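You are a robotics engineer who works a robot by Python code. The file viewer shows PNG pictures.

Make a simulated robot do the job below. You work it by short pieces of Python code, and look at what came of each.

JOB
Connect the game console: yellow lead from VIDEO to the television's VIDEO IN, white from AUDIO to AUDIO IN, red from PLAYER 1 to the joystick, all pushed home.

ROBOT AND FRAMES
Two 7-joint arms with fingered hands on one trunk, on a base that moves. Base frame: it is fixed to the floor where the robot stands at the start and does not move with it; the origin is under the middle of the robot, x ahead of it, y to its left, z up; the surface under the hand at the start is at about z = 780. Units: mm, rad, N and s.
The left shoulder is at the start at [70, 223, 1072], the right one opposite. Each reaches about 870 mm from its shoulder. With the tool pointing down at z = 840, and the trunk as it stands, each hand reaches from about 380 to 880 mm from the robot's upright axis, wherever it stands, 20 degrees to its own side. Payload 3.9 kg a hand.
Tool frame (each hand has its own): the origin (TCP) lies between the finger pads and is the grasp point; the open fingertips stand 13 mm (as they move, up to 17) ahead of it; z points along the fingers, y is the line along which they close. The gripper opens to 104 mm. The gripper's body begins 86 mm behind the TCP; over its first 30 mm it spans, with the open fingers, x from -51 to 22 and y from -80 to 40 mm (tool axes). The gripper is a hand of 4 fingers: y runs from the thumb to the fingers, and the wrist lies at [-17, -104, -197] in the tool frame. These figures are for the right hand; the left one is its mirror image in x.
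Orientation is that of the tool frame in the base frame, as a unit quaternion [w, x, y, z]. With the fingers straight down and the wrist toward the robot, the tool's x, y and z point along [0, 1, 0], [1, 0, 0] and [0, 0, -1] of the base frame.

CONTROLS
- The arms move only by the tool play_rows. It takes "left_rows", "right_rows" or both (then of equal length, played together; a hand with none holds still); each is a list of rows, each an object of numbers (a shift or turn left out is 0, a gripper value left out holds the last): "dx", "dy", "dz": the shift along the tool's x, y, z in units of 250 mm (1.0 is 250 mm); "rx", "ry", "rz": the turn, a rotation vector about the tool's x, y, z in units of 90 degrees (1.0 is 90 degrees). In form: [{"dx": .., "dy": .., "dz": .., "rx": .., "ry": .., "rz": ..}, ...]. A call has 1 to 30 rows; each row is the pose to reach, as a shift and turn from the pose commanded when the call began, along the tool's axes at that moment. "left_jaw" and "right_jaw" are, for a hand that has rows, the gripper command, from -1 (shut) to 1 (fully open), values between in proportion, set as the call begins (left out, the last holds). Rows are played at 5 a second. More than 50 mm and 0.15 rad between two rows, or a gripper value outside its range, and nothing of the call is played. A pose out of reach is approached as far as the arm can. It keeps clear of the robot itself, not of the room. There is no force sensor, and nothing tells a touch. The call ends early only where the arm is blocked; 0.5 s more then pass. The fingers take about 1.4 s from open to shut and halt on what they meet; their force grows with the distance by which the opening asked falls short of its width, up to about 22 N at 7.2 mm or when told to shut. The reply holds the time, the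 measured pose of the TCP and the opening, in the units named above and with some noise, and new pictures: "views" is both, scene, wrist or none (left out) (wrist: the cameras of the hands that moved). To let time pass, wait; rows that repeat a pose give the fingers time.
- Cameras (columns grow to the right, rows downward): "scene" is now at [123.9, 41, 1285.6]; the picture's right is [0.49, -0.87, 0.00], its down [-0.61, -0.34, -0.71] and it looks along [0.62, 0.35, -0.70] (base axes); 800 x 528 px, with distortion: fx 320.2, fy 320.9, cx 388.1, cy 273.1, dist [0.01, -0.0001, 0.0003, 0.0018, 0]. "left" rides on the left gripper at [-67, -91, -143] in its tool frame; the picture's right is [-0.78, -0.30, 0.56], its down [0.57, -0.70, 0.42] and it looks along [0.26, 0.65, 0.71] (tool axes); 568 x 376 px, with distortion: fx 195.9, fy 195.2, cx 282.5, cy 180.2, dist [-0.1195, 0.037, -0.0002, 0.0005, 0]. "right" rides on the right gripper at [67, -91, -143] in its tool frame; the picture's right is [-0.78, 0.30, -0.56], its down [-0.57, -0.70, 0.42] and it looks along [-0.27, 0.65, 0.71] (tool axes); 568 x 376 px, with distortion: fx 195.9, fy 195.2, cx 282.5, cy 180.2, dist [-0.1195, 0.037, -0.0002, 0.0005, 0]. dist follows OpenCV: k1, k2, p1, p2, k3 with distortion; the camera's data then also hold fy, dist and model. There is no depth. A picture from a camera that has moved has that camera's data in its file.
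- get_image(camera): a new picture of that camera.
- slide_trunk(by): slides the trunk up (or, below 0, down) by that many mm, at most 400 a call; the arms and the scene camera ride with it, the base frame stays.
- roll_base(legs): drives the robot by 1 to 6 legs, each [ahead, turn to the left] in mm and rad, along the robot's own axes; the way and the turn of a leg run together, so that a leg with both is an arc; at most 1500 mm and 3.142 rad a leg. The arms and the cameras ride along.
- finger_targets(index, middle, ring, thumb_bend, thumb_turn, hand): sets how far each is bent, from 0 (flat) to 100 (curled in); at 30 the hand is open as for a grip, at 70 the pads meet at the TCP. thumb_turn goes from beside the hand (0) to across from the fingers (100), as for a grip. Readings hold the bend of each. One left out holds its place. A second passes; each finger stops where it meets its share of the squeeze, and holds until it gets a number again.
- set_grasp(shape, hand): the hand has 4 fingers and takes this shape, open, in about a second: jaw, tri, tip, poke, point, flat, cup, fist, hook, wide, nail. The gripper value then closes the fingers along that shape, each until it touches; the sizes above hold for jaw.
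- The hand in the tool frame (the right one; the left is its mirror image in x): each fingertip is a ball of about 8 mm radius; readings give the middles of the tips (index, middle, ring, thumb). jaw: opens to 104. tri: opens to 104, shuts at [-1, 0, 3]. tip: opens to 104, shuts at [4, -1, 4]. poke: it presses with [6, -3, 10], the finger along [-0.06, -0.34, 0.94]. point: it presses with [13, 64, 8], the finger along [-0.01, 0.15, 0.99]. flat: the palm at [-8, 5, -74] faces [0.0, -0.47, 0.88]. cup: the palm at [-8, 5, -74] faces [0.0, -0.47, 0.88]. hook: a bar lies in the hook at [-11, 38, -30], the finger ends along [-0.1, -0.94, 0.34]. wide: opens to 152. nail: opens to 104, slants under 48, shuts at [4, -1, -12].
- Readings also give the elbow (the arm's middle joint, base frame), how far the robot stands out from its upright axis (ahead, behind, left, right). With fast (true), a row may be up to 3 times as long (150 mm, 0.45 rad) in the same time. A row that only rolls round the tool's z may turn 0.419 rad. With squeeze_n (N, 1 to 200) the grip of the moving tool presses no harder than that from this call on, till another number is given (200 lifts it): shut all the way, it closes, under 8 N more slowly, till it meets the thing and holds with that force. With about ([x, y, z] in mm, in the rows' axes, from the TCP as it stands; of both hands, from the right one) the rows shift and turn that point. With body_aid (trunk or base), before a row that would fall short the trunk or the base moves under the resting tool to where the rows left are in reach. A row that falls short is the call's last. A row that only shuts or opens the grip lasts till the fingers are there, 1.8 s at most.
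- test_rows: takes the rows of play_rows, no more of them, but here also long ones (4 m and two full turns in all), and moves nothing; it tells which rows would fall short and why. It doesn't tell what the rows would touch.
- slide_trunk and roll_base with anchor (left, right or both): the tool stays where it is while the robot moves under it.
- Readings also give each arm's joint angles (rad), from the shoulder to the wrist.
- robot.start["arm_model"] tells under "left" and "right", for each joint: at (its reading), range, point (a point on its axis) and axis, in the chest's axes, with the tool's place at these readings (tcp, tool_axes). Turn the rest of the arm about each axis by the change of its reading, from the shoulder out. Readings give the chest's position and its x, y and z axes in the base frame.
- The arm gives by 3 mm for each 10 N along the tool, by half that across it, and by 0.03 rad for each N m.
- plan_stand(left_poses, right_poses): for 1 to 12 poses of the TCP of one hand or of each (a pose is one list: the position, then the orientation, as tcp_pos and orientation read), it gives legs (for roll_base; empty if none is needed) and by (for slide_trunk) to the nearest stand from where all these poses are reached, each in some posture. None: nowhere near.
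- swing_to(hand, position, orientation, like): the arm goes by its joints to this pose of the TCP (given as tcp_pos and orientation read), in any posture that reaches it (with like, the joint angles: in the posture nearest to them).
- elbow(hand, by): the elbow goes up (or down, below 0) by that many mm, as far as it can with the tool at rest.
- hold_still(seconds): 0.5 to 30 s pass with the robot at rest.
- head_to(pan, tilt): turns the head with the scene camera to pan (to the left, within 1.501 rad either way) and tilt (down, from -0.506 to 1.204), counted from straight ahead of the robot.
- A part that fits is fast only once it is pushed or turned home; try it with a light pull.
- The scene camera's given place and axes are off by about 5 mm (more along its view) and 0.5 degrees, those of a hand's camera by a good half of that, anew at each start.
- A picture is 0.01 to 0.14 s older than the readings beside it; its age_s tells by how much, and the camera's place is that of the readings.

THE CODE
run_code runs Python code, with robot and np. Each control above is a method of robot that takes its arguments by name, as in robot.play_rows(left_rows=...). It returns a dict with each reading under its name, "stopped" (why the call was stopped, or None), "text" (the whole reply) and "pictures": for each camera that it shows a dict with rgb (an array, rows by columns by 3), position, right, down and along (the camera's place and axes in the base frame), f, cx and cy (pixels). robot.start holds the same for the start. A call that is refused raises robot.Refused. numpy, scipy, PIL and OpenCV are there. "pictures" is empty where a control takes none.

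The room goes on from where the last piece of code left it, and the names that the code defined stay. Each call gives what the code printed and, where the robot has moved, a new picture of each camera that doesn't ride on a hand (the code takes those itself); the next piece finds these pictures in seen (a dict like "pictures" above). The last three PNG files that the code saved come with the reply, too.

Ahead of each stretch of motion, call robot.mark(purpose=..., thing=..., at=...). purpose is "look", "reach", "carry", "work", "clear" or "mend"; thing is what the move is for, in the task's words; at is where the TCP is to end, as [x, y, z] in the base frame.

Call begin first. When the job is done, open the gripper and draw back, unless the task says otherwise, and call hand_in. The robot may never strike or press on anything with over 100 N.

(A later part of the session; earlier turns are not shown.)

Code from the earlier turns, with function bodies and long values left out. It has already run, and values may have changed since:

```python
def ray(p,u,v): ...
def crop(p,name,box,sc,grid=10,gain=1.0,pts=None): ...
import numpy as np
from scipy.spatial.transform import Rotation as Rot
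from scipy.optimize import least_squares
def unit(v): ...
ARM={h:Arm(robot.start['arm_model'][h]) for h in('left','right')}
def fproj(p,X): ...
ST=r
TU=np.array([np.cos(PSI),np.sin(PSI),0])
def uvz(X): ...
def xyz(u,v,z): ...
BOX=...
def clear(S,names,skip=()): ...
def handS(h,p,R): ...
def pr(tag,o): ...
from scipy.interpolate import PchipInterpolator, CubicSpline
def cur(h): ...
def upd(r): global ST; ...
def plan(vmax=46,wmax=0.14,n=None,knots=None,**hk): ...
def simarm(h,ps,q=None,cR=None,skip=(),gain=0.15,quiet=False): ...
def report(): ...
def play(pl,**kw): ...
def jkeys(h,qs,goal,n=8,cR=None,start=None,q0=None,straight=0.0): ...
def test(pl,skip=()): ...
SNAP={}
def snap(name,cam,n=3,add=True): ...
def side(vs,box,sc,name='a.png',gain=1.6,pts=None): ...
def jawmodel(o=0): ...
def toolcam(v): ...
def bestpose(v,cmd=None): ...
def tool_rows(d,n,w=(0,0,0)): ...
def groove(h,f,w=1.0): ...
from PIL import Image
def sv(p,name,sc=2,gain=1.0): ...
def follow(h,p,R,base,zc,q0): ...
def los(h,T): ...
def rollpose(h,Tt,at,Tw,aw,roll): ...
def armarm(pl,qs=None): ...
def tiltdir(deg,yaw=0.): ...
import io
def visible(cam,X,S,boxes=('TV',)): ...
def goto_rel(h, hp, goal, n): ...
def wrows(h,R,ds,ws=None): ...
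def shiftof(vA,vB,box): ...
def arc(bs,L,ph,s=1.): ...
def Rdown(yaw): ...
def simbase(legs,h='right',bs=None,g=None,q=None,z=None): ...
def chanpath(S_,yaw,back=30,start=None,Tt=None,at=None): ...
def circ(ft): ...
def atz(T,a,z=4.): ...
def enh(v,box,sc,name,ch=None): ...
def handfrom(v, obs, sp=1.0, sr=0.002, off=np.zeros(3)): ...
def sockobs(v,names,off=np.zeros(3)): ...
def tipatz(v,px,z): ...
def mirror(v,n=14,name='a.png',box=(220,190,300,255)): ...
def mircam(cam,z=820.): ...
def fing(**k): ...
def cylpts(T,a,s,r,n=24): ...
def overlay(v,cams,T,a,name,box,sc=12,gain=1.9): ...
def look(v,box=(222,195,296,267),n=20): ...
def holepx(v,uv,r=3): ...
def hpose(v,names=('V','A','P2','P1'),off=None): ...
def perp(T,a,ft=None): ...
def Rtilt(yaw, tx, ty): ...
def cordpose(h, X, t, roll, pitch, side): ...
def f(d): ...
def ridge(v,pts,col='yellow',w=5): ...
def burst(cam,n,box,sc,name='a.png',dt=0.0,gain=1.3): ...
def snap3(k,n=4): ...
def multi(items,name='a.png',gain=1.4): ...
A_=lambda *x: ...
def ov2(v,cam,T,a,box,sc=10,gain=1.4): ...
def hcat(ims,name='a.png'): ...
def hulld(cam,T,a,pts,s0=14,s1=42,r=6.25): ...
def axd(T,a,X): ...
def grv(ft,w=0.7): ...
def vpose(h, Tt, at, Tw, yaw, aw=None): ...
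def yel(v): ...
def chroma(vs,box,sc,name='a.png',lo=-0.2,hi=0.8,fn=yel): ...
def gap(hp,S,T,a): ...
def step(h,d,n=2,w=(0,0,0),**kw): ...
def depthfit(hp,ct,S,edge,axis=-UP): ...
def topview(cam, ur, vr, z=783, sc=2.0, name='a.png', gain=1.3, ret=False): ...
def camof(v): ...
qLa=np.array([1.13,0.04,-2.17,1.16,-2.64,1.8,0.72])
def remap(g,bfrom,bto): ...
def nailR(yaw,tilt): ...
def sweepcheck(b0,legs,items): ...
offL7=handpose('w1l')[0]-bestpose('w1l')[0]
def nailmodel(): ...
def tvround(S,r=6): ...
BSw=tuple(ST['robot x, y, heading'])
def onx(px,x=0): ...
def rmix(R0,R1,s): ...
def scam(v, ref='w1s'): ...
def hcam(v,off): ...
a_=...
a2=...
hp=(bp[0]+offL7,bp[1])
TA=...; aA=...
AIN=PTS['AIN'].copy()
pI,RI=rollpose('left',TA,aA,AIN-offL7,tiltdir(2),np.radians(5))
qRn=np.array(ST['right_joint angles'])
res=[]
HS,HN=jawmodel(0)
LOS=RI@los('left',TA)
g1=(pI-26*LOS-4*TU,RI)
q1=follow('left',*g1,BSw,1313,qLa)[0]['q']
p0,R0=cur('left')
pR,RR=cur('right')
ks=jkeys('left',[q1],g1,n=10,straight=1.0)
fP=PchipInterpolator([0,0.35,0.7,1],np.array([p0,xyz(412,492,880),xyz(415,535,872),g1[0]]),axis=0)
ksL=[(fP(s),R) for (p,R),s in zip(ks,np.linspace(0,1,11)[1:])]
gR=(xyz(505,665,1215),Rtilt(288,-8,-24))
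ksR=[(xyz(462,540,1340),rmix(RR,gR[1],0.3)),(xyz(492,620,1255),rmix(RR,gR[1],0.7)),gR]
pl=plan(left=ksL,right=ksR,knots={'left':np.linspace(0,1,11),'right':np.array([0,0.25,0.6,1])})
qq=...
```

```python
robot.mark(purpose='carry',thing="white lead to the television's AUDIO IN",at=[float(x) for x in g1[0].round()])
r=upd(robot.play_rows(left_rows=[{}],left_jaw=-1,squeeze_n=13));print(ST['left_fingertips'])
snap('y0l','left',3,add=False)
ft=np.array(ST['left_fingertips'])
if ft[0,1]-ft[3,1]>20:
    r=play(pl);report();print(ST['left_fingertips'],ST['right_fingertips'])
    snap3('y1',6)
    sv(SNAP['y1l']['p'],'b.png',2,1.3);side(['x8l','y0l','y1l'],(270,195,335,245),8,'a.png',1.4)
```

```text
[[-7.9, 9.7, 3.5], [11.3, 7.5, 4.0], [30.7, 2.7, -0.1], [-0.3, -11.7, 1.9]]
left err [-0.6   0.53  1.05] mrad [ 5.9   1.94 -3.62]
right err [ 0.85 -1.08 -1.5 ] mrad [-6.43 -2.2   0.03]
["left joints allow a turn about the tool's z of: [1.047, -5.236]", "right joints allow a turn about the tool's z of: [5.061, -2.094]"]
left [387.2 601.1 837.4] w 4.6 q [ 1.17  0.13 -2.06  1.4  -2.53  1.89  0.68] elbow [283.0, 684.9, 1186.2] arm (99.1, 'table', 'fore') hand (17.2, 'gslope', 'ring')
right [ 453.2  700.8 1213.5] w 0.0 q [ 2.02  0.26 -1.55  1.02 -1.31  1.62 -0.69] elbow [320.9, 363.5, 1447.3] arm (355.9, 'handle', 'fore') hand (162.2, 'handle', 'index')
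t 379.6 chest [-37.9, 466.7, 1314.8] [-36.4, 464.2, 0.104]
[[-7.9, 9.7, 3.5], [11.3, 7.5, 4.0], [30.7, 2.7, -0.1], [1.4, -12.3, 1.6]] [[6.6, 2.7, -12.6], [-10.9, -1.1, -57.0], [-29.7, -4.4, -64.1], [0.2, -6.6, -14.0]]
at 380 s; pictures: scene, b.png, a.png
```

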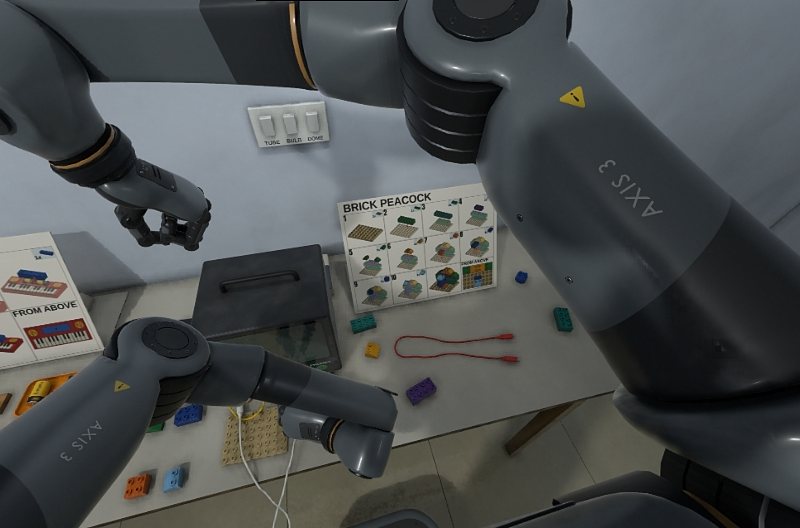

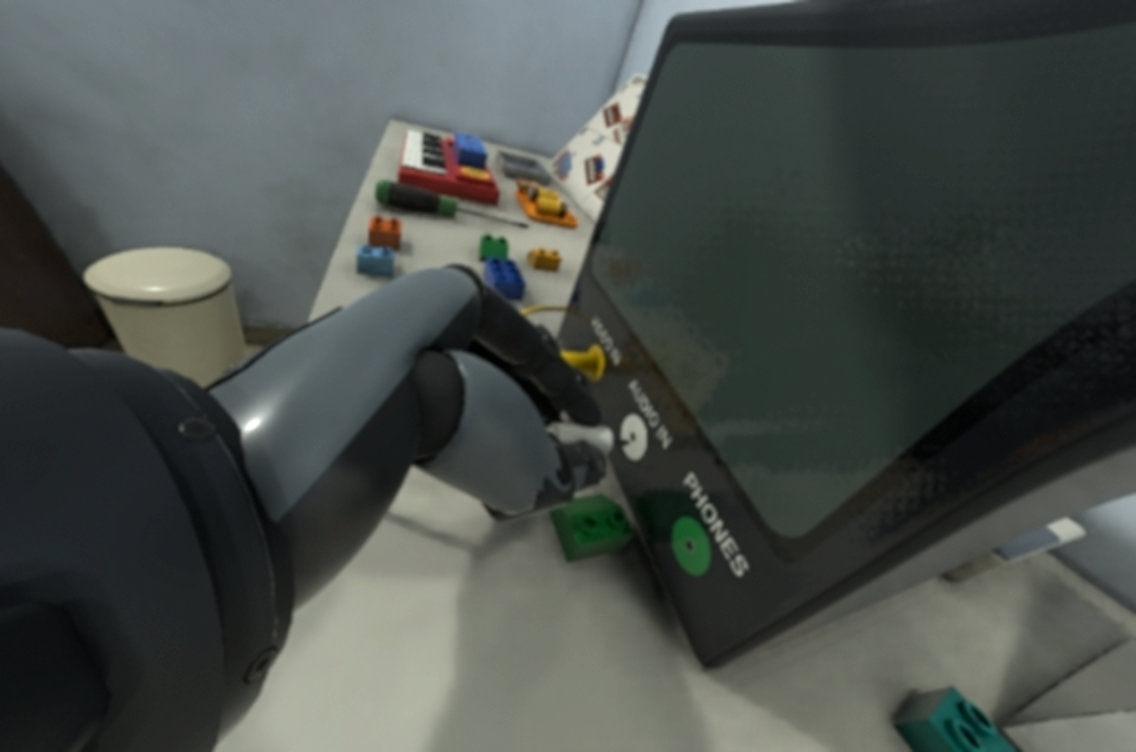

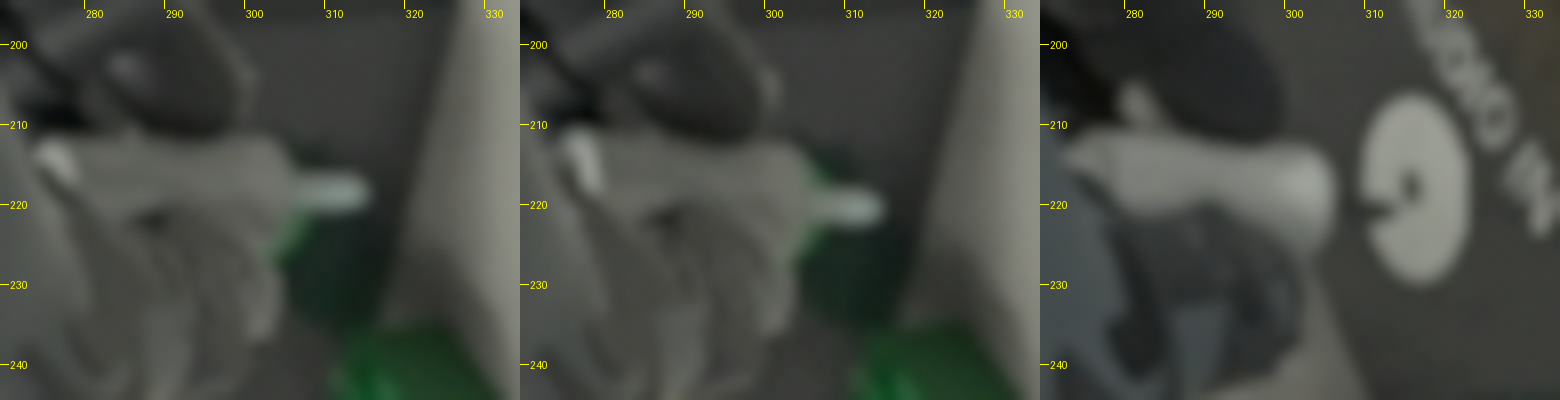

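```python
multi([('y1s',(200,380,330,528),6,None)],'a.png',1.3);sv(SNAP['y1r']['p'],'b.png',2,1.3)
print(ST['right_bend'],SNAP['y0l']['st']['right_fingertips'],SNAP['y0l']['st']['right_width'],SNAP['x8l']['st']['right_fingertips'])
```

```text
[77.0, 100.0, 100.0, 55.0, 100.0] [[8.2, 5.8, -11.5], [-11.2, -4.0, -52.1], [-30.7, -6.2, -59.0], [0.7, -11.4, -13.6]] 1.8 [[8.2, 5.8, -11.5], [-11.2, -4.0, -52.1], [-30.7, -6.2, -59.0], [0.7, -11.4, -13.6]]
at 380 s; pictures: a.png, b.png
```

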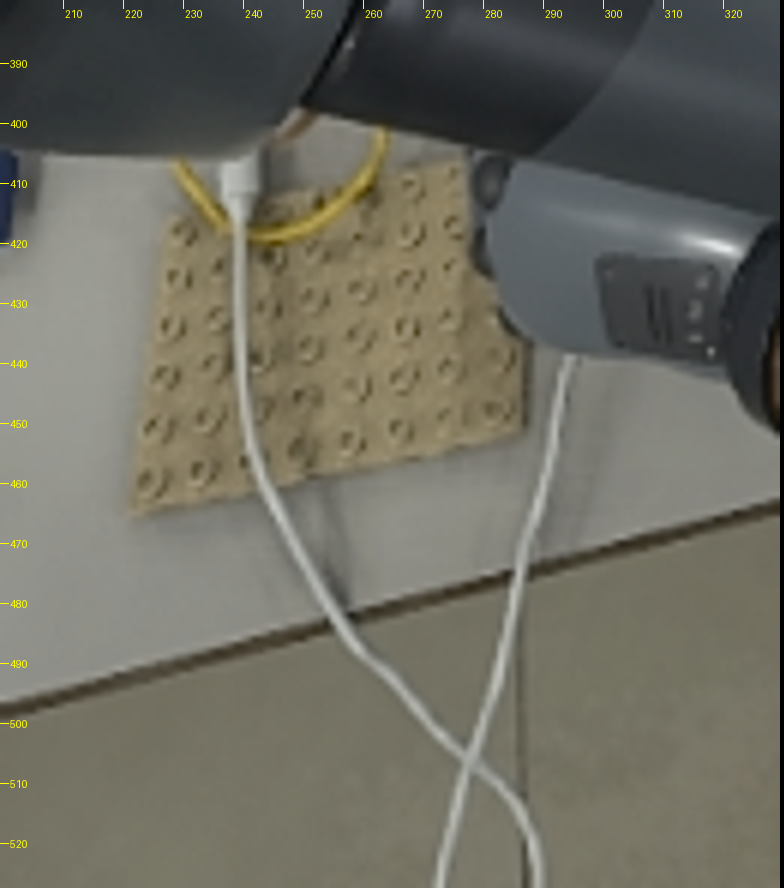

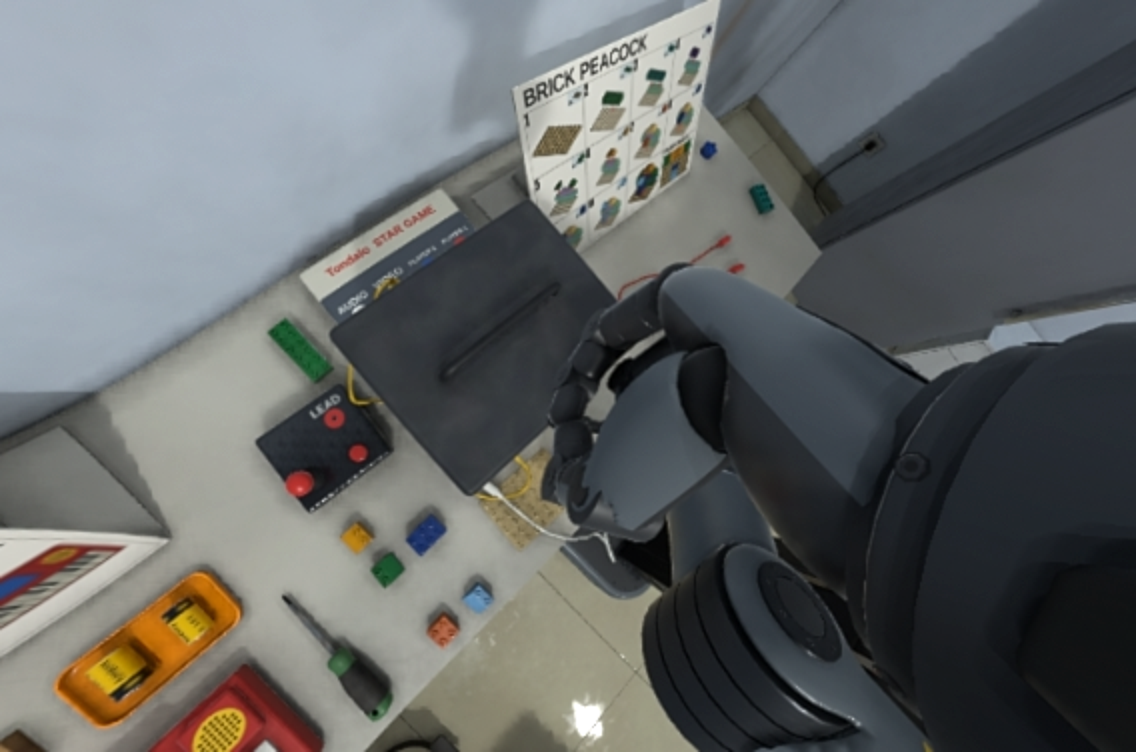

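```python
def lookh(v,cam,n=20):
    ps=[robot.get_image(camera=cam)['pictures'][cam] for _ in range(n)];p=dict(ps[0]);a=np.mean([x['rgb'].astype(np.float32) for x in ps],0);p['rgb']=a.round().astype(np.uint8)
    for k in('position','right','down','along'): p[k]=np.mean([x[k] for x in ps],0)
    SNAP[v]=dict(p=p,cam=cam,st=dict(ST),f=a)
lookh('y2','left',16)
tc=toolcam('y2');bp=bestpose('y2');cL=hcam('y2',offL7)
print(fproj(cL,AIN),holepx('y2',fproj(cL,AIN),2))
multi([('y2',(268,200,328,238),22,None)],'a.png',1.5);multi([('y2',(290,160,400,260),9,None)],'b.png',2.2)
```

```text
[317.23 219.15] [315.91 218.02]
at 380 s; pictures: a.png, b.png
```

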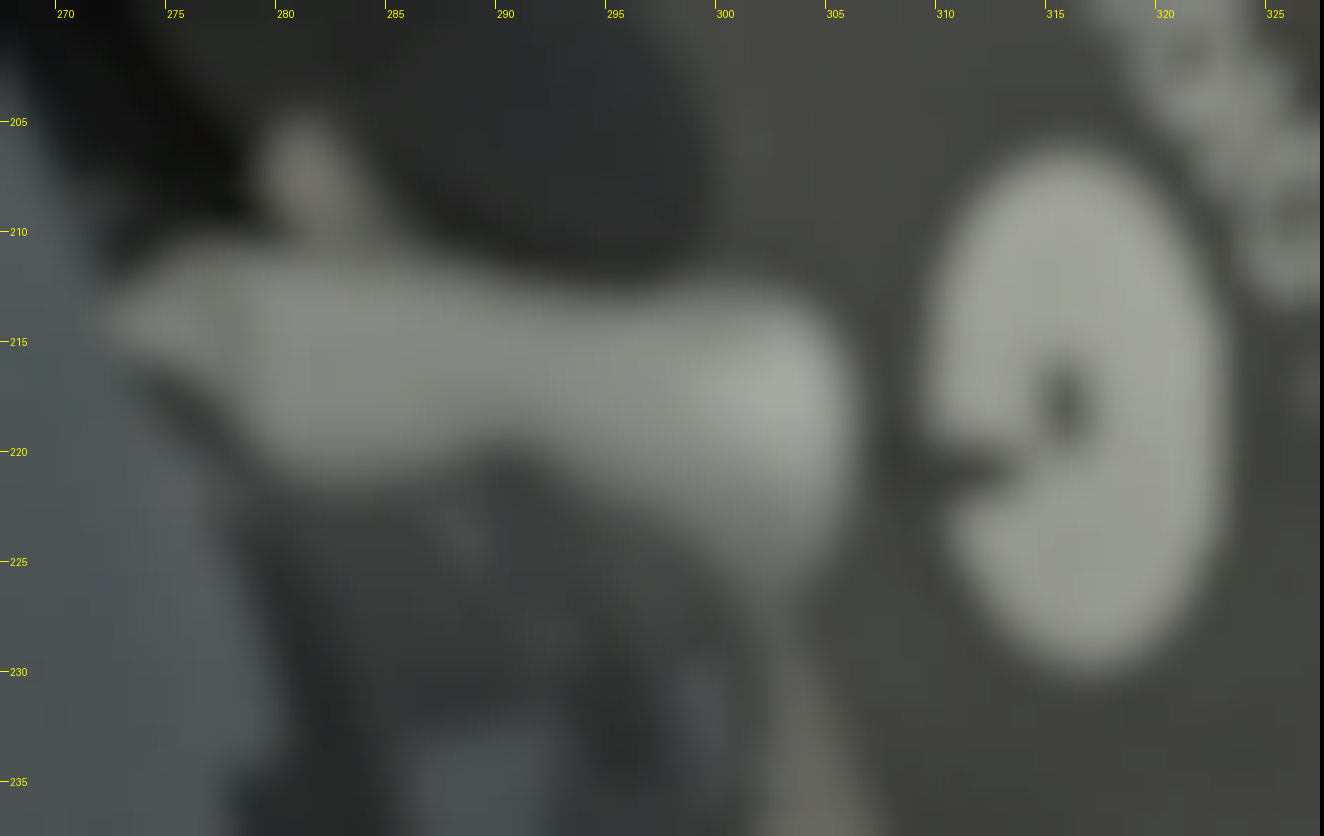

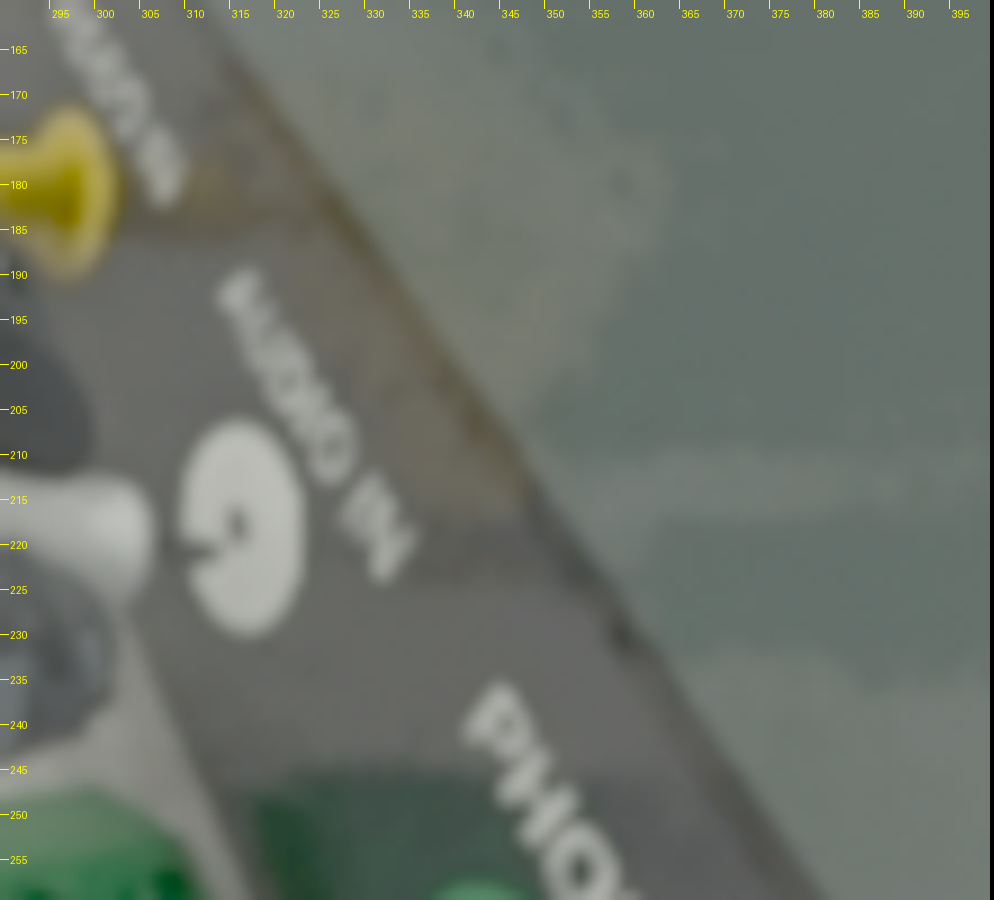

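```python
from scipy.ndimage import map_coordinates
def prof(v,p0,p1,n=81,ch=None):
    a=SNAP[v]['f'] if 'f' in SNAP[v] else SNAP[v]['p']['rgb'].astype(float);g=a.mean(2) if ch is None else ch(a)
    t=np.linspace(0,1,n)[:,None];P=np.array(p0)*(1-t)+np.array(p1)*t;return P,map_coordinates(g,[P[:,1],P[:,0]],order=3)
def edge(v,p0,p1,ch=None):
    P,y=prof(v,p0,p1,ch=ch);g=np.abs(np.gradient(y));i=g.argmax();w=np.clip(g-0.6*g[i],0,None);m=np.abs(np.arange(len(g))-i)<25;w=w*m;return (P*w[:,None]).sum(0)/w.sum()
for v,yt,yf,yr in(('x6l',222,219,222),('x7l',216.5,213.5,218),('x8l',218.5,215,215.5),('y0l',220.4,216.5,215.5),('y2',221,218,215)):
    print(v,'tip',edge(v,(311.5,yt),(318.5 if v!='y2' else 314.8,yt)).round(2),'front',edge(v,(302,yf),(308.5,yf)).round(2),'rear',edge(v,(276.8,yr),(281.5,yr)).round(2),'top',edge(v,(301,209),(301,219)).round(2),'top rear',edge(v,(279,208),(279,215) if v!='x6l' else (279,222)).round(2))
side(['x7l','x8l','y0l','y2'],(268,205,320,235),7,'a.png',1.3)
a=SNAP['y2']['f'][190:240,320:420].mean(2);Image.fromarray(np.clip((a-np.percentile(a,5))/(np.percentile(a,85)-np.percentile(a,5))*255,0,255).astype(np.uint8)).resize((1400,700),Image.BICUBIC).save('b.png')
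```

```text
x6l tip [316.88 222.  ] front [305.41 219.  ] rear [277.37 222.  ] top [301.   216.58] top rear [279.   219.03]
x7l tip [316.69 216.5 ] front [305.27 213.5 ] rear [277.79 218.  ] top [301.   210.86] top rear [279.  213.3]
x8l tip [315.16 218.5 ] front [305.87 215.  ] rear [278.82 215.5 ] top [301.   211.86] top rear [279.  211.7]
y0l tip [314.53 220.4 ] front [306.38 216.5 ] rear [277.12 215.5 ] top [301.   212.58] top rear [279.   211.07]
y2 tip [313.66 221.  ] front [306.06 218.  ] rear [279.27 215.  ] top [301.   212.88] top rear [279.   210.83]
at 380 s; pictures: a.png, b.png
```

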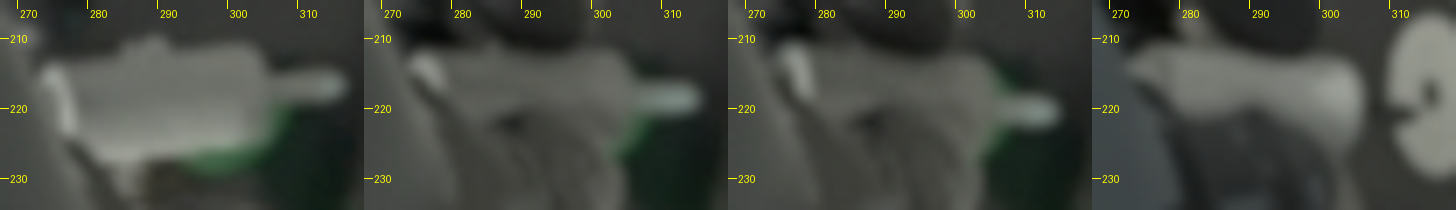

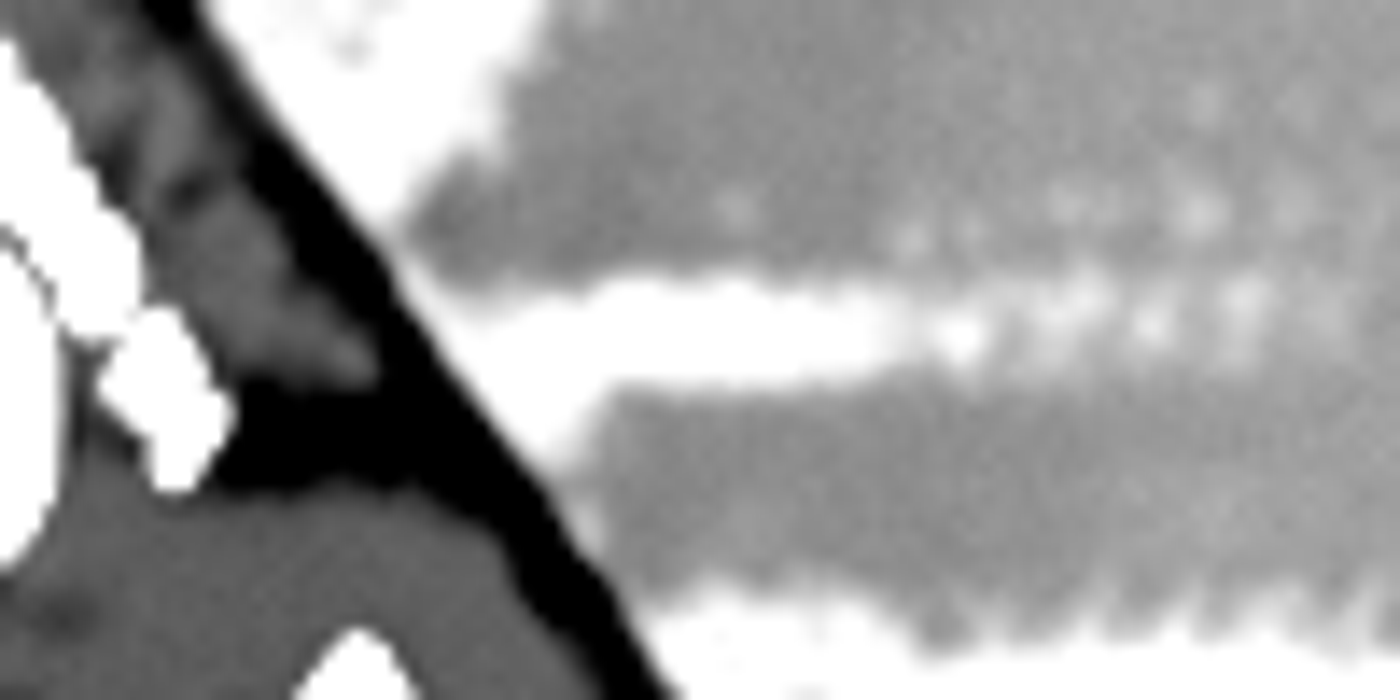

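```python
def rimpx(cam,T,a,s,r,n=360): return fproj(cam,cylpts(T,a,s,r,n))
def rightat(cam,T,a,s,r,y):
    P=rimpx(cam,T,a,s,r);cx=P[:,0].mean();Q=P[P[:,0]>cx-0.2];Q=Q[np.argsort(Q[:,1])];
    # right-hand arc
    i0,i1=P[:,1].argmin(),P[:,1].argmax();A1=np.roll(P,-i0,0);k=(i1-i0)%len(P);arcs=[A1[:k+1],np.vstack([A1[k:],A1[:1]])[::-1]];Q=max(arcs,key=lambda q:q[:,0].mean());return np.interp(y,Q[:,1],Q[:,0])
def feats(cam,T,a,yt,yf,yr):
    c_=T-1.5*a;pc=fproj(cam,c_);sc_=cam['f']/((c_-cam['position'])@cam['along'])
    top=[-hulld(cam,T,a,[(x,y)])[0] for x,y in ()]
    return pc[0]+1.5*sc_,pc[1],rightat(cam,T,a,14,6.25,yf),rightat(cam,T,a,42,6.25,yr)
tc=toolcam('y2')
E={'x6l':((316.88,222.0),(305.41,219),(277.37,222),(301,216.58),(279,219.03)),'x7l':((316.69,216.5),(305.27,213.5),(277.79,218),(301,210.86),(279,213.3)),
   'x8l':((315.16,218.5),(305.87,215),(278.82,215.5),(301,211.86),(279,211.7)),'y0l':((314.53,220.4),(306.38,216.5),(279.2,215.5),(301,212.58),(279,211.07)),'y2':((314.3,220.9),(306.06,218),(279.27,215),(301,212.88),(279,210.83))}
def resE(e,T,a):
    f=feats(tc,T,a,e[0][1],e[1][1],e[2][1]);return np.r_[e[0][0]-f[0],e[0][1]-f[1],e[1][0]-f[2],e[2][0]-f[3],hulld(tc,T,a,[e[3],e[4]])]
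def fitE(e,bias,extra,T0,a0,sg=(.35,.25,.3,.35,.3,.3)):
    e1=unit(np.cross(a0,[0,1,0]));e2=np.cross(a0,e1);un=lambda x:(x[:3],unit(a0+x[3]*e1+x[4]*e2))
    s=least_squares(lambda x:np.r_[(resE(e,*un(x))-bias)/sg,extra(*un(x))],np.r_[T0,0,0],diff_step=None,x_scale=[1,1,1,.02,.02]);T,a=un(s.x)
    print(T.round(2),a.round(3),'th',np.degrees(np.arctan2(a[2],abs(a[0]))).round(1),'res',s.fun.round(1),'sd',(np.sqrt(np.diag(np.linalg.inv(s.jac.T@s.jac)))*[1,1,1,57,57]).round(1));return T,a
aH=hp[1].T@unit(a_+a2);B=[]
for v,P30 in(('x6l',A_(3.87,-3.03,4.79)),('x7l',A_(0.4,0.1,1.0))):
    T,a=fitE(E[v],0,lambda T,a:np.r_[(a-aH)/0.02,(T-30*a-P30)/1.5],P30+30*aH,aH);B.append(resE(E[v],T,a))
B=np.mean(B,0);print('bias',B.round(2))
for v in('x8l','y0l','y2'):
    ex=groove('left',np.array(SNAP[v]['st']['left_fingertips']));T,a=fitE(E[v],B,lambda T,a:ex(T,a)[:3],TA,aA)
TA2,aA2=T,a
```

```text
[-15.5   -3.47  28.06] [-0.64 -0.03  0.77] th 50.3 res [ 0.4  0.5 -0.7  0.5  0.9 -0.1  0.4 -0.6  0.3 -0.2  0.2  0.1] sd [0.4 0.6 1.  0.8 0.7]
[-18.66  -0.01  24.83] [-0.63 -0.02  0.77] th 50.6 res [ 0.4  0.5 -1.   0.9  1.1 -0.2  0.6 -0.1  0.5 -0.   0.3  0.4] sd [0.4 0.6 1.  0.7 0.7]
bias [ 0.14  0.13 -0.27  0.26  0.3  -0.04]
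[-15.98  -0.45  26.29] [-0.52 -0.03  0.85] th 58.4 res [-0.5 -0.3  0.8 -0.4 -0.7  0.4 -1.   0.7  0.4] sd [0.4 0.6 1.  0.9 0.8]
[-14.5   -1.41  27.33] [-0.48 -0.07  0.88] th 61.3 res [-1.3  0.1  1.9 -0.9 -0.1  0.  -0.7  0.4 -0.2] sd [0.4 0.6 1.  0.8 0.8]
[-13.87  -1.78  27.12] [-0.46 -0.08  0.89] th 62.6 res [-0.6 -0.1  0.9 -0.4 -0.1  0.2 -0.6  0.7  0.4] sd [0.4 0.6 1.  0.8 0.8]
at 380 s; pictures: none, as the robot has not moved
```

```python
TA,aA=TA2,aA2
hp=handfrom('y2',[(AIN,A_(315.9,218.05),0.3)],off=offL7);gap(hp,AIN,TA,aA)
HS,HN=jawmodel(0)
for tl,rl in ((1,4),(2,5),(3,6)):
    p_,R_=rollpose('left',TA,aA,AIN,tiltdir(tl),np.radians(rl));print(tl,rl,clear(handS('left',p_,R_),HN),clear(handS('left',p_,R_),HN,('plate',)),clear(handS('left',p_+14*TU,R_),HN),end='');pr('',follow('left',p_-offL7,R_,BSw,1313,ST['left_joint angles'])[:1])
pI,RI=rollpose('left',TA,aA,AIN,tiltdir(2.5),np.radians(5));LOS=RI@los('left',TA)
g2=(pI-5*LOS,RI);print(np.degrees(Rot.from_matrix(hp[1].T@RI).as_rotvec()),uvz(g2[0]-hp[0]))
robot.mark(purpose='carry',thing="white lead to the television's AUDIO IN",at=[float(x) for x in (g2[0]-offL7).round()])
r=goto_rel('left',hp,g2,6);print(ST['left_fingertips'])
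lookh('y3','left',12);multi([('y3',(268,200,328,238),22,None)],'a.png',1.5)
print(fproj(hcam('y3',offL7),AIN))
```

```text
handfrom [ 1.2 -1.2 -0.2] [-0.1 -0.1 -0.3] res [0.4 0.4]
axial 18.7 lateral [12.33 15.27  7.73] tilt [56.8 -1. ]
1 4 (1.0, 'plate', 'ring') (3.4, 'gslope', 'thumb') (2.5, 'TV', 'index') (60.9, 'table', 'fore') 83.9 0.25 6 [ 1.22 -0.01 -2.28  1.23 -2.37  1.76  0.86] [ 281.  644. 1189.]
2 5 (2.2, 'plate', 'ring') (3.6, 'gslope', 'thumb') (2.4, 'TV', 'index') (62.2, 'table', 'fore') 84.2 0.25 6 [ 1.23 -0.01 -2.27  1.23 -2.36  1.76  0.84] [ 282.  643. 1190.]
3 6 (3.4, 'plate', 'ring') (3.8, 'gslope', 'thumb') (2.2, 'TV', 'index') (63.5, 'table', 'fore') 84.4 0.25 6 [ 1.23 -0.01 -2.27  1.23 -2.35  1.76  0.82] [ 282.  643. 1191.]
[-1.12 -4.83 -1.01] [ 14.06  12.93 -15.02]
[[-7.9, 9.7, 3.5], [11.3, 7.5, 4.0], [30.7, 2.7, -0.1], [1.4, -12.3, 1.6]]
[315.33 220.94]
at 382 s; pictures: scene, a.png
```

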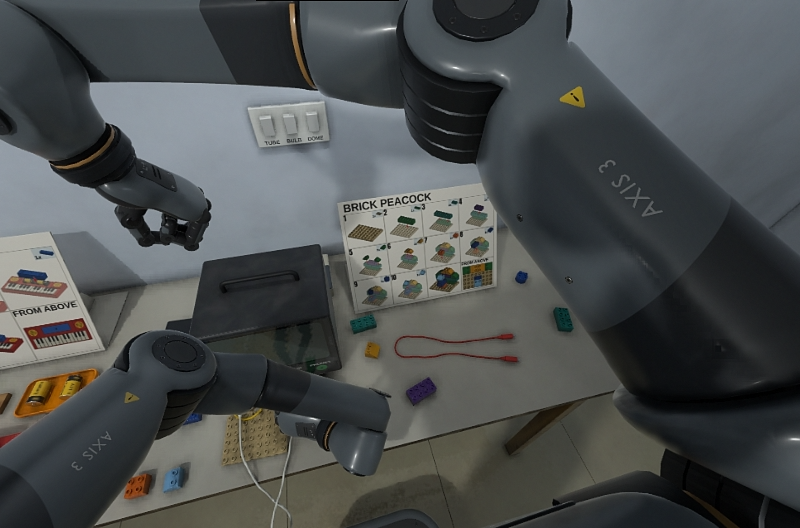

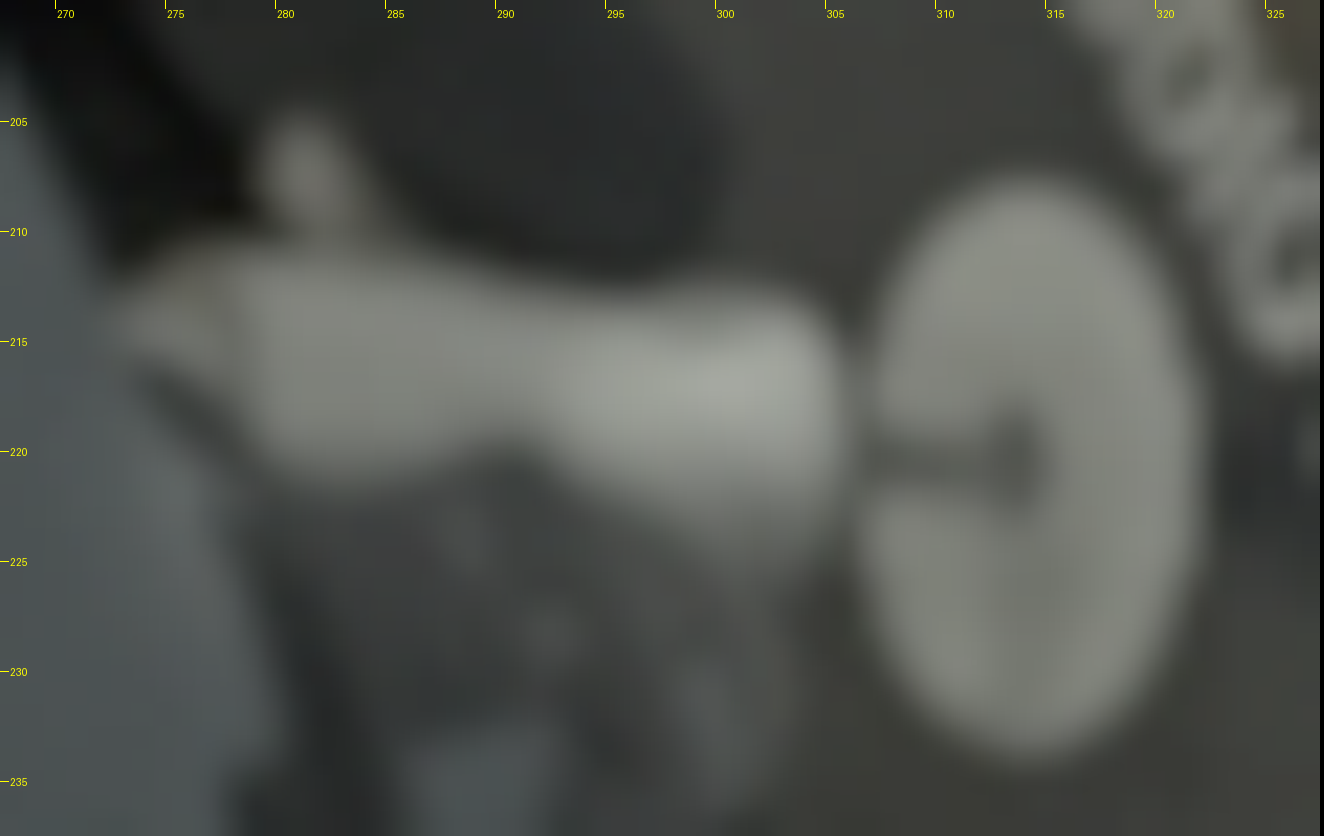

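```python
def discedge(v,c0,ra,rb,angs,ch=None):
    out=[]
    for t in np.radians(angs):
        d=np.array([ra*np.cos(t),rb*np.sin(t)]);n=unit(np.r_[np.cos(t)/ra,np.sin(t)/rb,0])[:2];out.append(edge(v,c0+d-2.2*n,c0+d+2.2*n,ch))
    return np.array(out)
def discfit(v,pts,axis,rad=None,S0=None,off=None):
    p,R=bestpose(v);tc=toolcam(v);n=R.T@axis;e1=unit(np.cross(n,[0,1,0]));e2=np.cross(n,e1);S_=R.T@(S0-p-off)
    rays=np.array([ray(tc,*q) for q in pts]);o=tc['position']
    def f(x):
        X=o+rays*(((x[:3]-o)@n)/(rays@n))[:,None];r=np.linalg.norm(X-x[:3],axis=1)-x[3]
        return np.r_[r/0.15,(x[3]-rad)/0.001 if rad else (np.linalg.norm(x[:3]-o)-np.linalg.norm(S_-o))/0.01]
    s=least_squares(f,np.r_[S_,13]);print(v,'centre',s.x[:3].round(2),'readings',S_.round(2),'r',s.x[3].round(2),'rms',(np.sqrt(np.mean(s.fun**2))*.15).round(2),'px',fproj(tc,s.x[:3]).round(2));return s.x[:3]
angs=np.arange(-130,131,13)
e2_=discedge('y2',A_(316.4,218.2),6.6,11.8,angs);e3_=discedge('y3',A_(314.2,220.8),7.6,13.2,angs)
for v,e in(('y2',e2_),('y3',e3_)): discfit(v,e,TU,None,AIN,offL7);S3=discfit(v,e,TU,13,AIN,offL7)
print(TA,S3-TA)
```

```text
y2 centre [-10.42  12.05  51.5 ] readings [-10.67  10.65  52.28] r 12.88 rms 0.15 px [316.26 218.06]
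y2 centre [-9.91 12.98 53.33] readings [-10.67  10.65  52.28] r 13.0 rms 0.15 px [316.26 218.06]
y3 centre [-12.81   0.23  30.54] readings [-13.85  -0.51  31.21] r 12.84 rms 0.14 px [313.89 220.68]
y3 centre [-12.19   1.29  32.63] readings [-13.85  -0.51  31.21] r 13.0 rms 0.14 px [313.89 220.68]
[-13.87  -1.78  27.12] [1.68 3.07 5.52]
at 382 s; pictures: none, as the robot has not moved
```

```python
S3=(np.array([-12.81,0.23,30.54])+np.array([-12.19,1.29,32.63]))/2
d=S3-TA+0.3*los('left',TA);print(d,fproj(tc,TA),fproj(tc,S3))
bp=bestpose('y3')
robot.mark(purpose='work',thing="white lead into the television's AUDIO IN",at=[float(x) for x in (bp[0]+bp[1]@(d+14*aA)).round()])
r=upd(robot.play_rows(left_rows=tool_rows(d,3)));print(r['stopped'],ST['left_fingertips'])
lookh('y4','left',12);b4=bestpose('y4');print('moved',bp[1].T@(b4[0]+b4[1]@TA-bp[0])-TA)
e4_=discedge('y4',A_(314.2,220.8),7.8,13.6,angs);discfit('y4',e4_,TU,12.92,AIN,offL7)
side(['y3','y4'],(290,203,326,238),20,'a.png',1.3)
```

```text
[1.45 2.67 4.72] [314.04 220.88] [313.89 220.68]
None [[-7.9, 9.7, 3.5], [11.3, 7.5, 4.0], [30.7, 2.7, -0.1], [1.4, -12.3, 1.6]]
moved [-0.51  1.46  4.8 ]
y4 centre [-13.31  -0.62  27.61] readings [-13.34  -1.97  26.41] r 12.92 rms 0.15 px [313.34 220.34]
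at 382 s; pictures: scene, a.png
```

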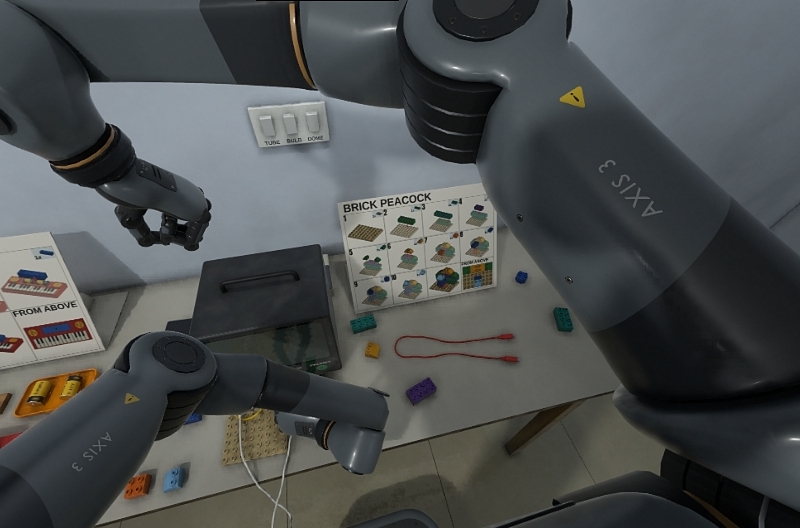

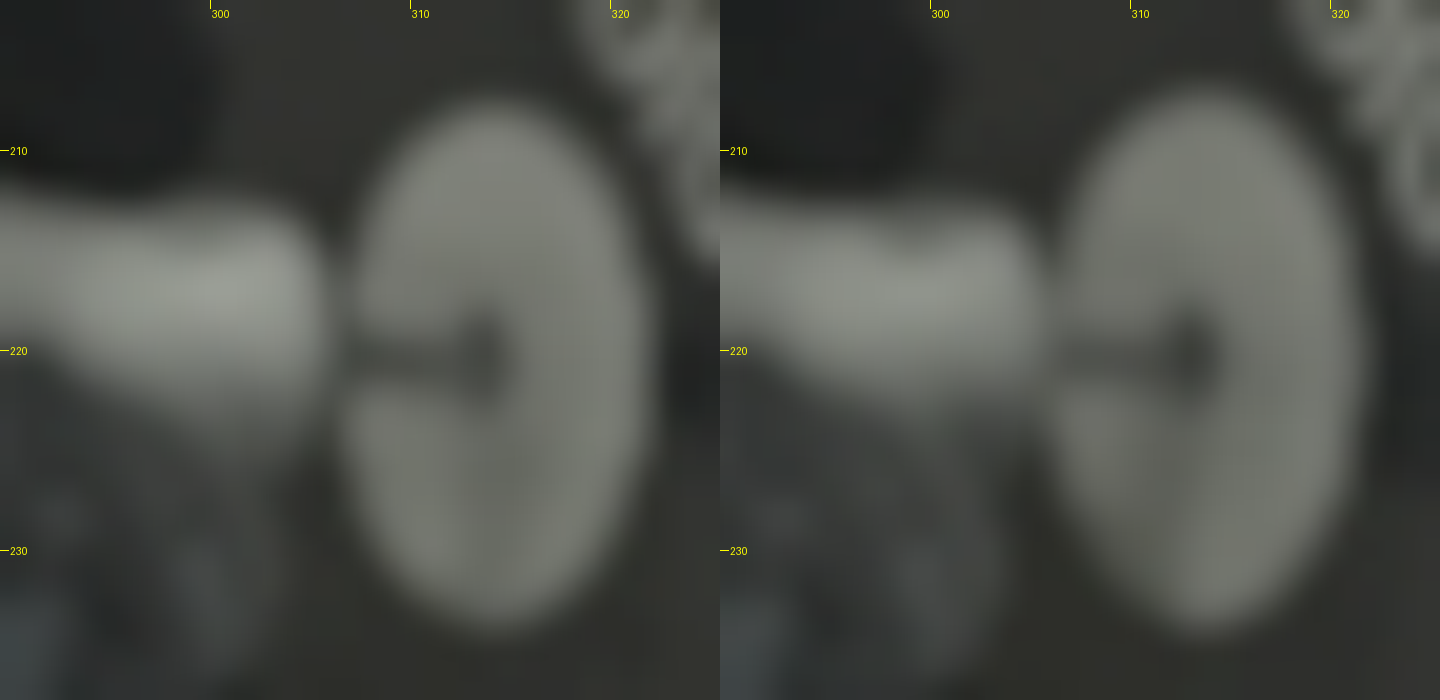

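```python
ax=b4[1].T@TU;lat=np.array([0.56,1.16,0.5]);lat=0.7*(lat-ax*(lat@ax))
rows=[dict(zip(('dx','dy','dz'),((lat+ax*s)/250).tolist())) for s in (0.8,2.5,4.2,5)]
r=upd(robot.play_rows(left_rows=rows));print(r['stopped'],ST['left_fingertips'])
lookh('y5','left',12);b5=bestpose('y5');print('moved',uvz(b5[0]+b5[1]@TA-b4[0]-b4[1]@TA))
e5_=discedge('y5',A_(309.8,220.2),7.8,13.6,np.arange(-100,101,10));S5=discfit('y5',e5_,TU,12.92,AIN,offL7);d=S5-TA;print(d@aA,d-aA*(d@aA))
side(['y4','y5'],(270,203,326,238),13,'a.png',1.3)
```

```text
None [[-7.9, 9.7, 3.5], [11.3, 7.5, 4.0], [30.7, 2.7, -0.1], [1.4, -12.3, 1.6]]
moved [ 3.19  0.88 -0.95]
y5 centre [-12.02  -0.79  25.75] readings [-12.6   -2.53  23.09] r 12.92 rms 0.11 px [311.48 220.65]
-2.1398554573688724 [0.87 0.83 0.53]
at 383 s; pictures: scene, a.png
```

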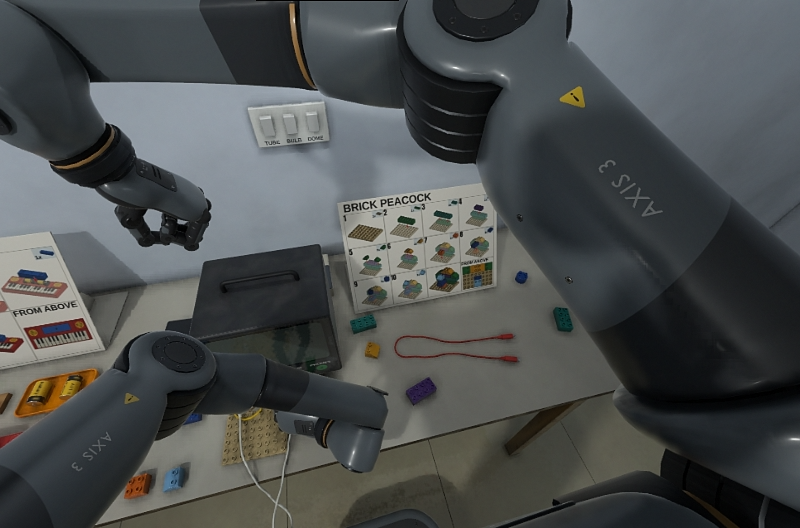

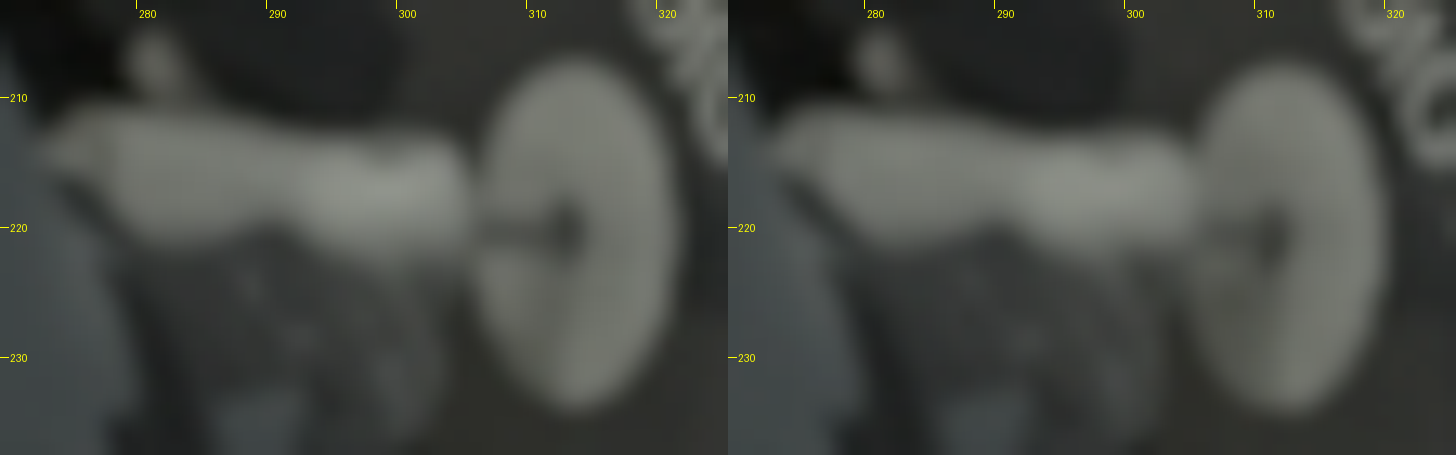

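```python
def shiftf(vA,vB,box):
    a=SNAP[vA]['f'].mean(2);b=SNAP[vB]['f'].mean(2);Y,X=np.mgrid[box[1]:box[3],box[0]:box[2]]
    s=least_squares(lambda x:(x[2]*map_coordinates(b,[Y+x[1],X+x[0]],order=3)+x[3]-a[Y,X]).ravel(),[0.1,0.1,1,0]);return s.x[:2].round(2)
def plugstate(vs):
    for v in vs: print(v,'rear',edge(v,(275.5,215),(281,215)).round(2),'front',edge(v,(302,214.5),(307.5,214.5)).round(2),'top',edge(v,(301,209),(301,216)).round(2),'top rear',edge(v,(277,208),(277,214)).round(2),'corner shift',shiftf('y3',v,(271,208,279,215)),'index',shiftf('y3',v,(294,198,304,208)),'thumb',shiftf('y3',v,(284,218,296,226)))
plugstate(['y3','y4','y5'])
def stretch(vs,box,sc,name='a.png',lo=35,hi=125):
    ims=[]
    for v in vs:
        a=SNAP[v]['f'].mean(2);im=np.repeat(np.clip((a-lo)/(hi-lo)*255,0,255).astype(np.uint8)[...,None],3,2);b=io.BytesIO();b.name='t.png';crop(im,b,box,sc,5,1.0);b.seek(0);ims.append(np.array(Image.open(b)))
    Image.fromarray(np.hstack(ims)).save(name)
stretch(['y3','y4','y5'],(298,208,322,236),21,lo=50,hi=115)
```

```text
y3 rear [279.27 215.  ] front [304.88 214.5 ] top [301.   213.22] top rear [277.  210.7] corner shift [0.05 0.08] index [0.1  0.09] thumb [0.09 0.06]
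y4 rear [278.49 215.  ] front [304.7 214.5] top [301.   213.31] top rear [277.   210.66] corner shift [-0.13 -0.11] index [0.11 0.1 ] thumb [0.08 0.1 ]
y5 rear [277.08 215.  ] front [304.1 214.5] top [301.   212.93] top rear [277.   210.72] corner shift [-0.18 -0.  ] index [0.08 0.76] thumb [0.07 0.11]
at 383 s; pictures: a.png
```

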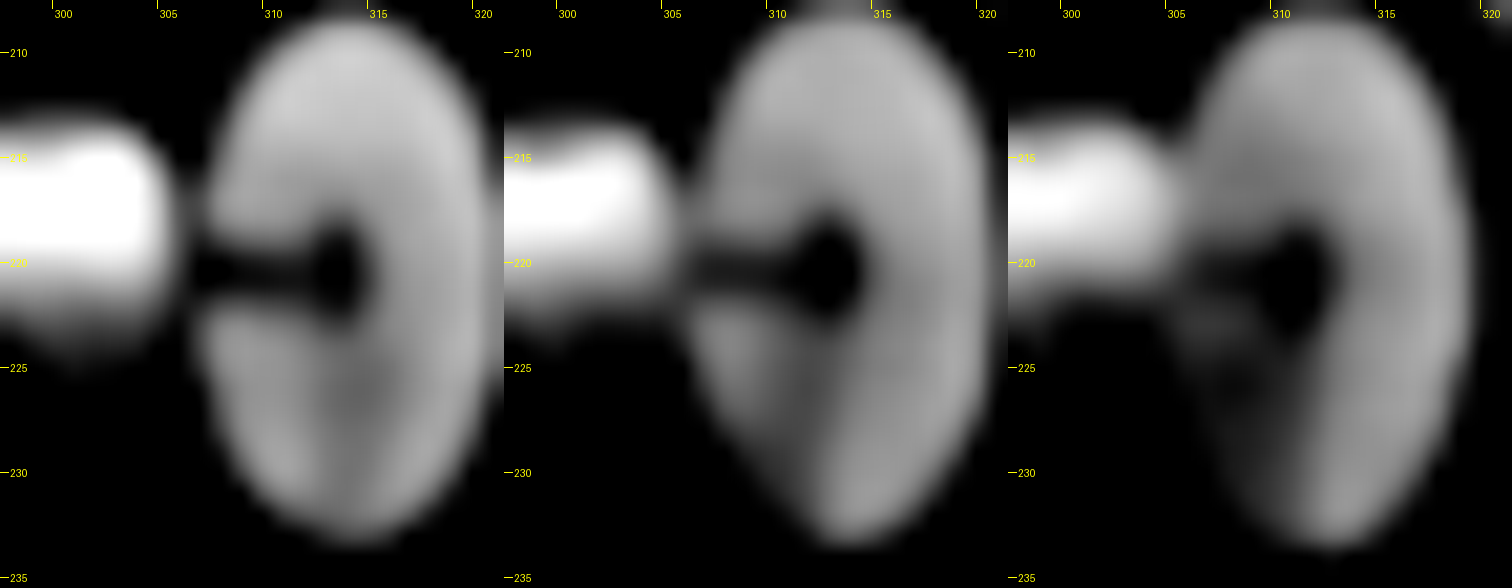

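```python
ax=b5[1].T@TU
rows=[dict(zip(('dx','dy','dz'),((ax*s)/250).tolist())) for s in (1.5,4,6.5,8)]
r=upd(robot.play_rows(left_rows=rows));print(r['stopped'],ST['left_fingertips'])
lookh('y6','left',12);b6=bestpose('y6');print('moved',uvz(b6[0]+b6[1]@TA-b4[0]-b4[1]@TA))
plugstate(['y6'])
side(['y5','y6'],(268,198,326,238),13,'a.png',1.5)
```

```text
None [[-7.9, 9.7, 3.5], [11.3, 7.5, 4.0], [30.7, 2.7, -0.1], [0.6, -11.8, 2.2]]
moved [8.6  1.22 0.31]
y6 rear [276.78 215.  ] front [303.4 214.5] top [301.   212.94] top rear [277.   210.64] corner shift [-0.29 -0.04] index [0.1  0.49] thumb [0.07 0.09]
at 384 s; pictures: scene, a.png
```

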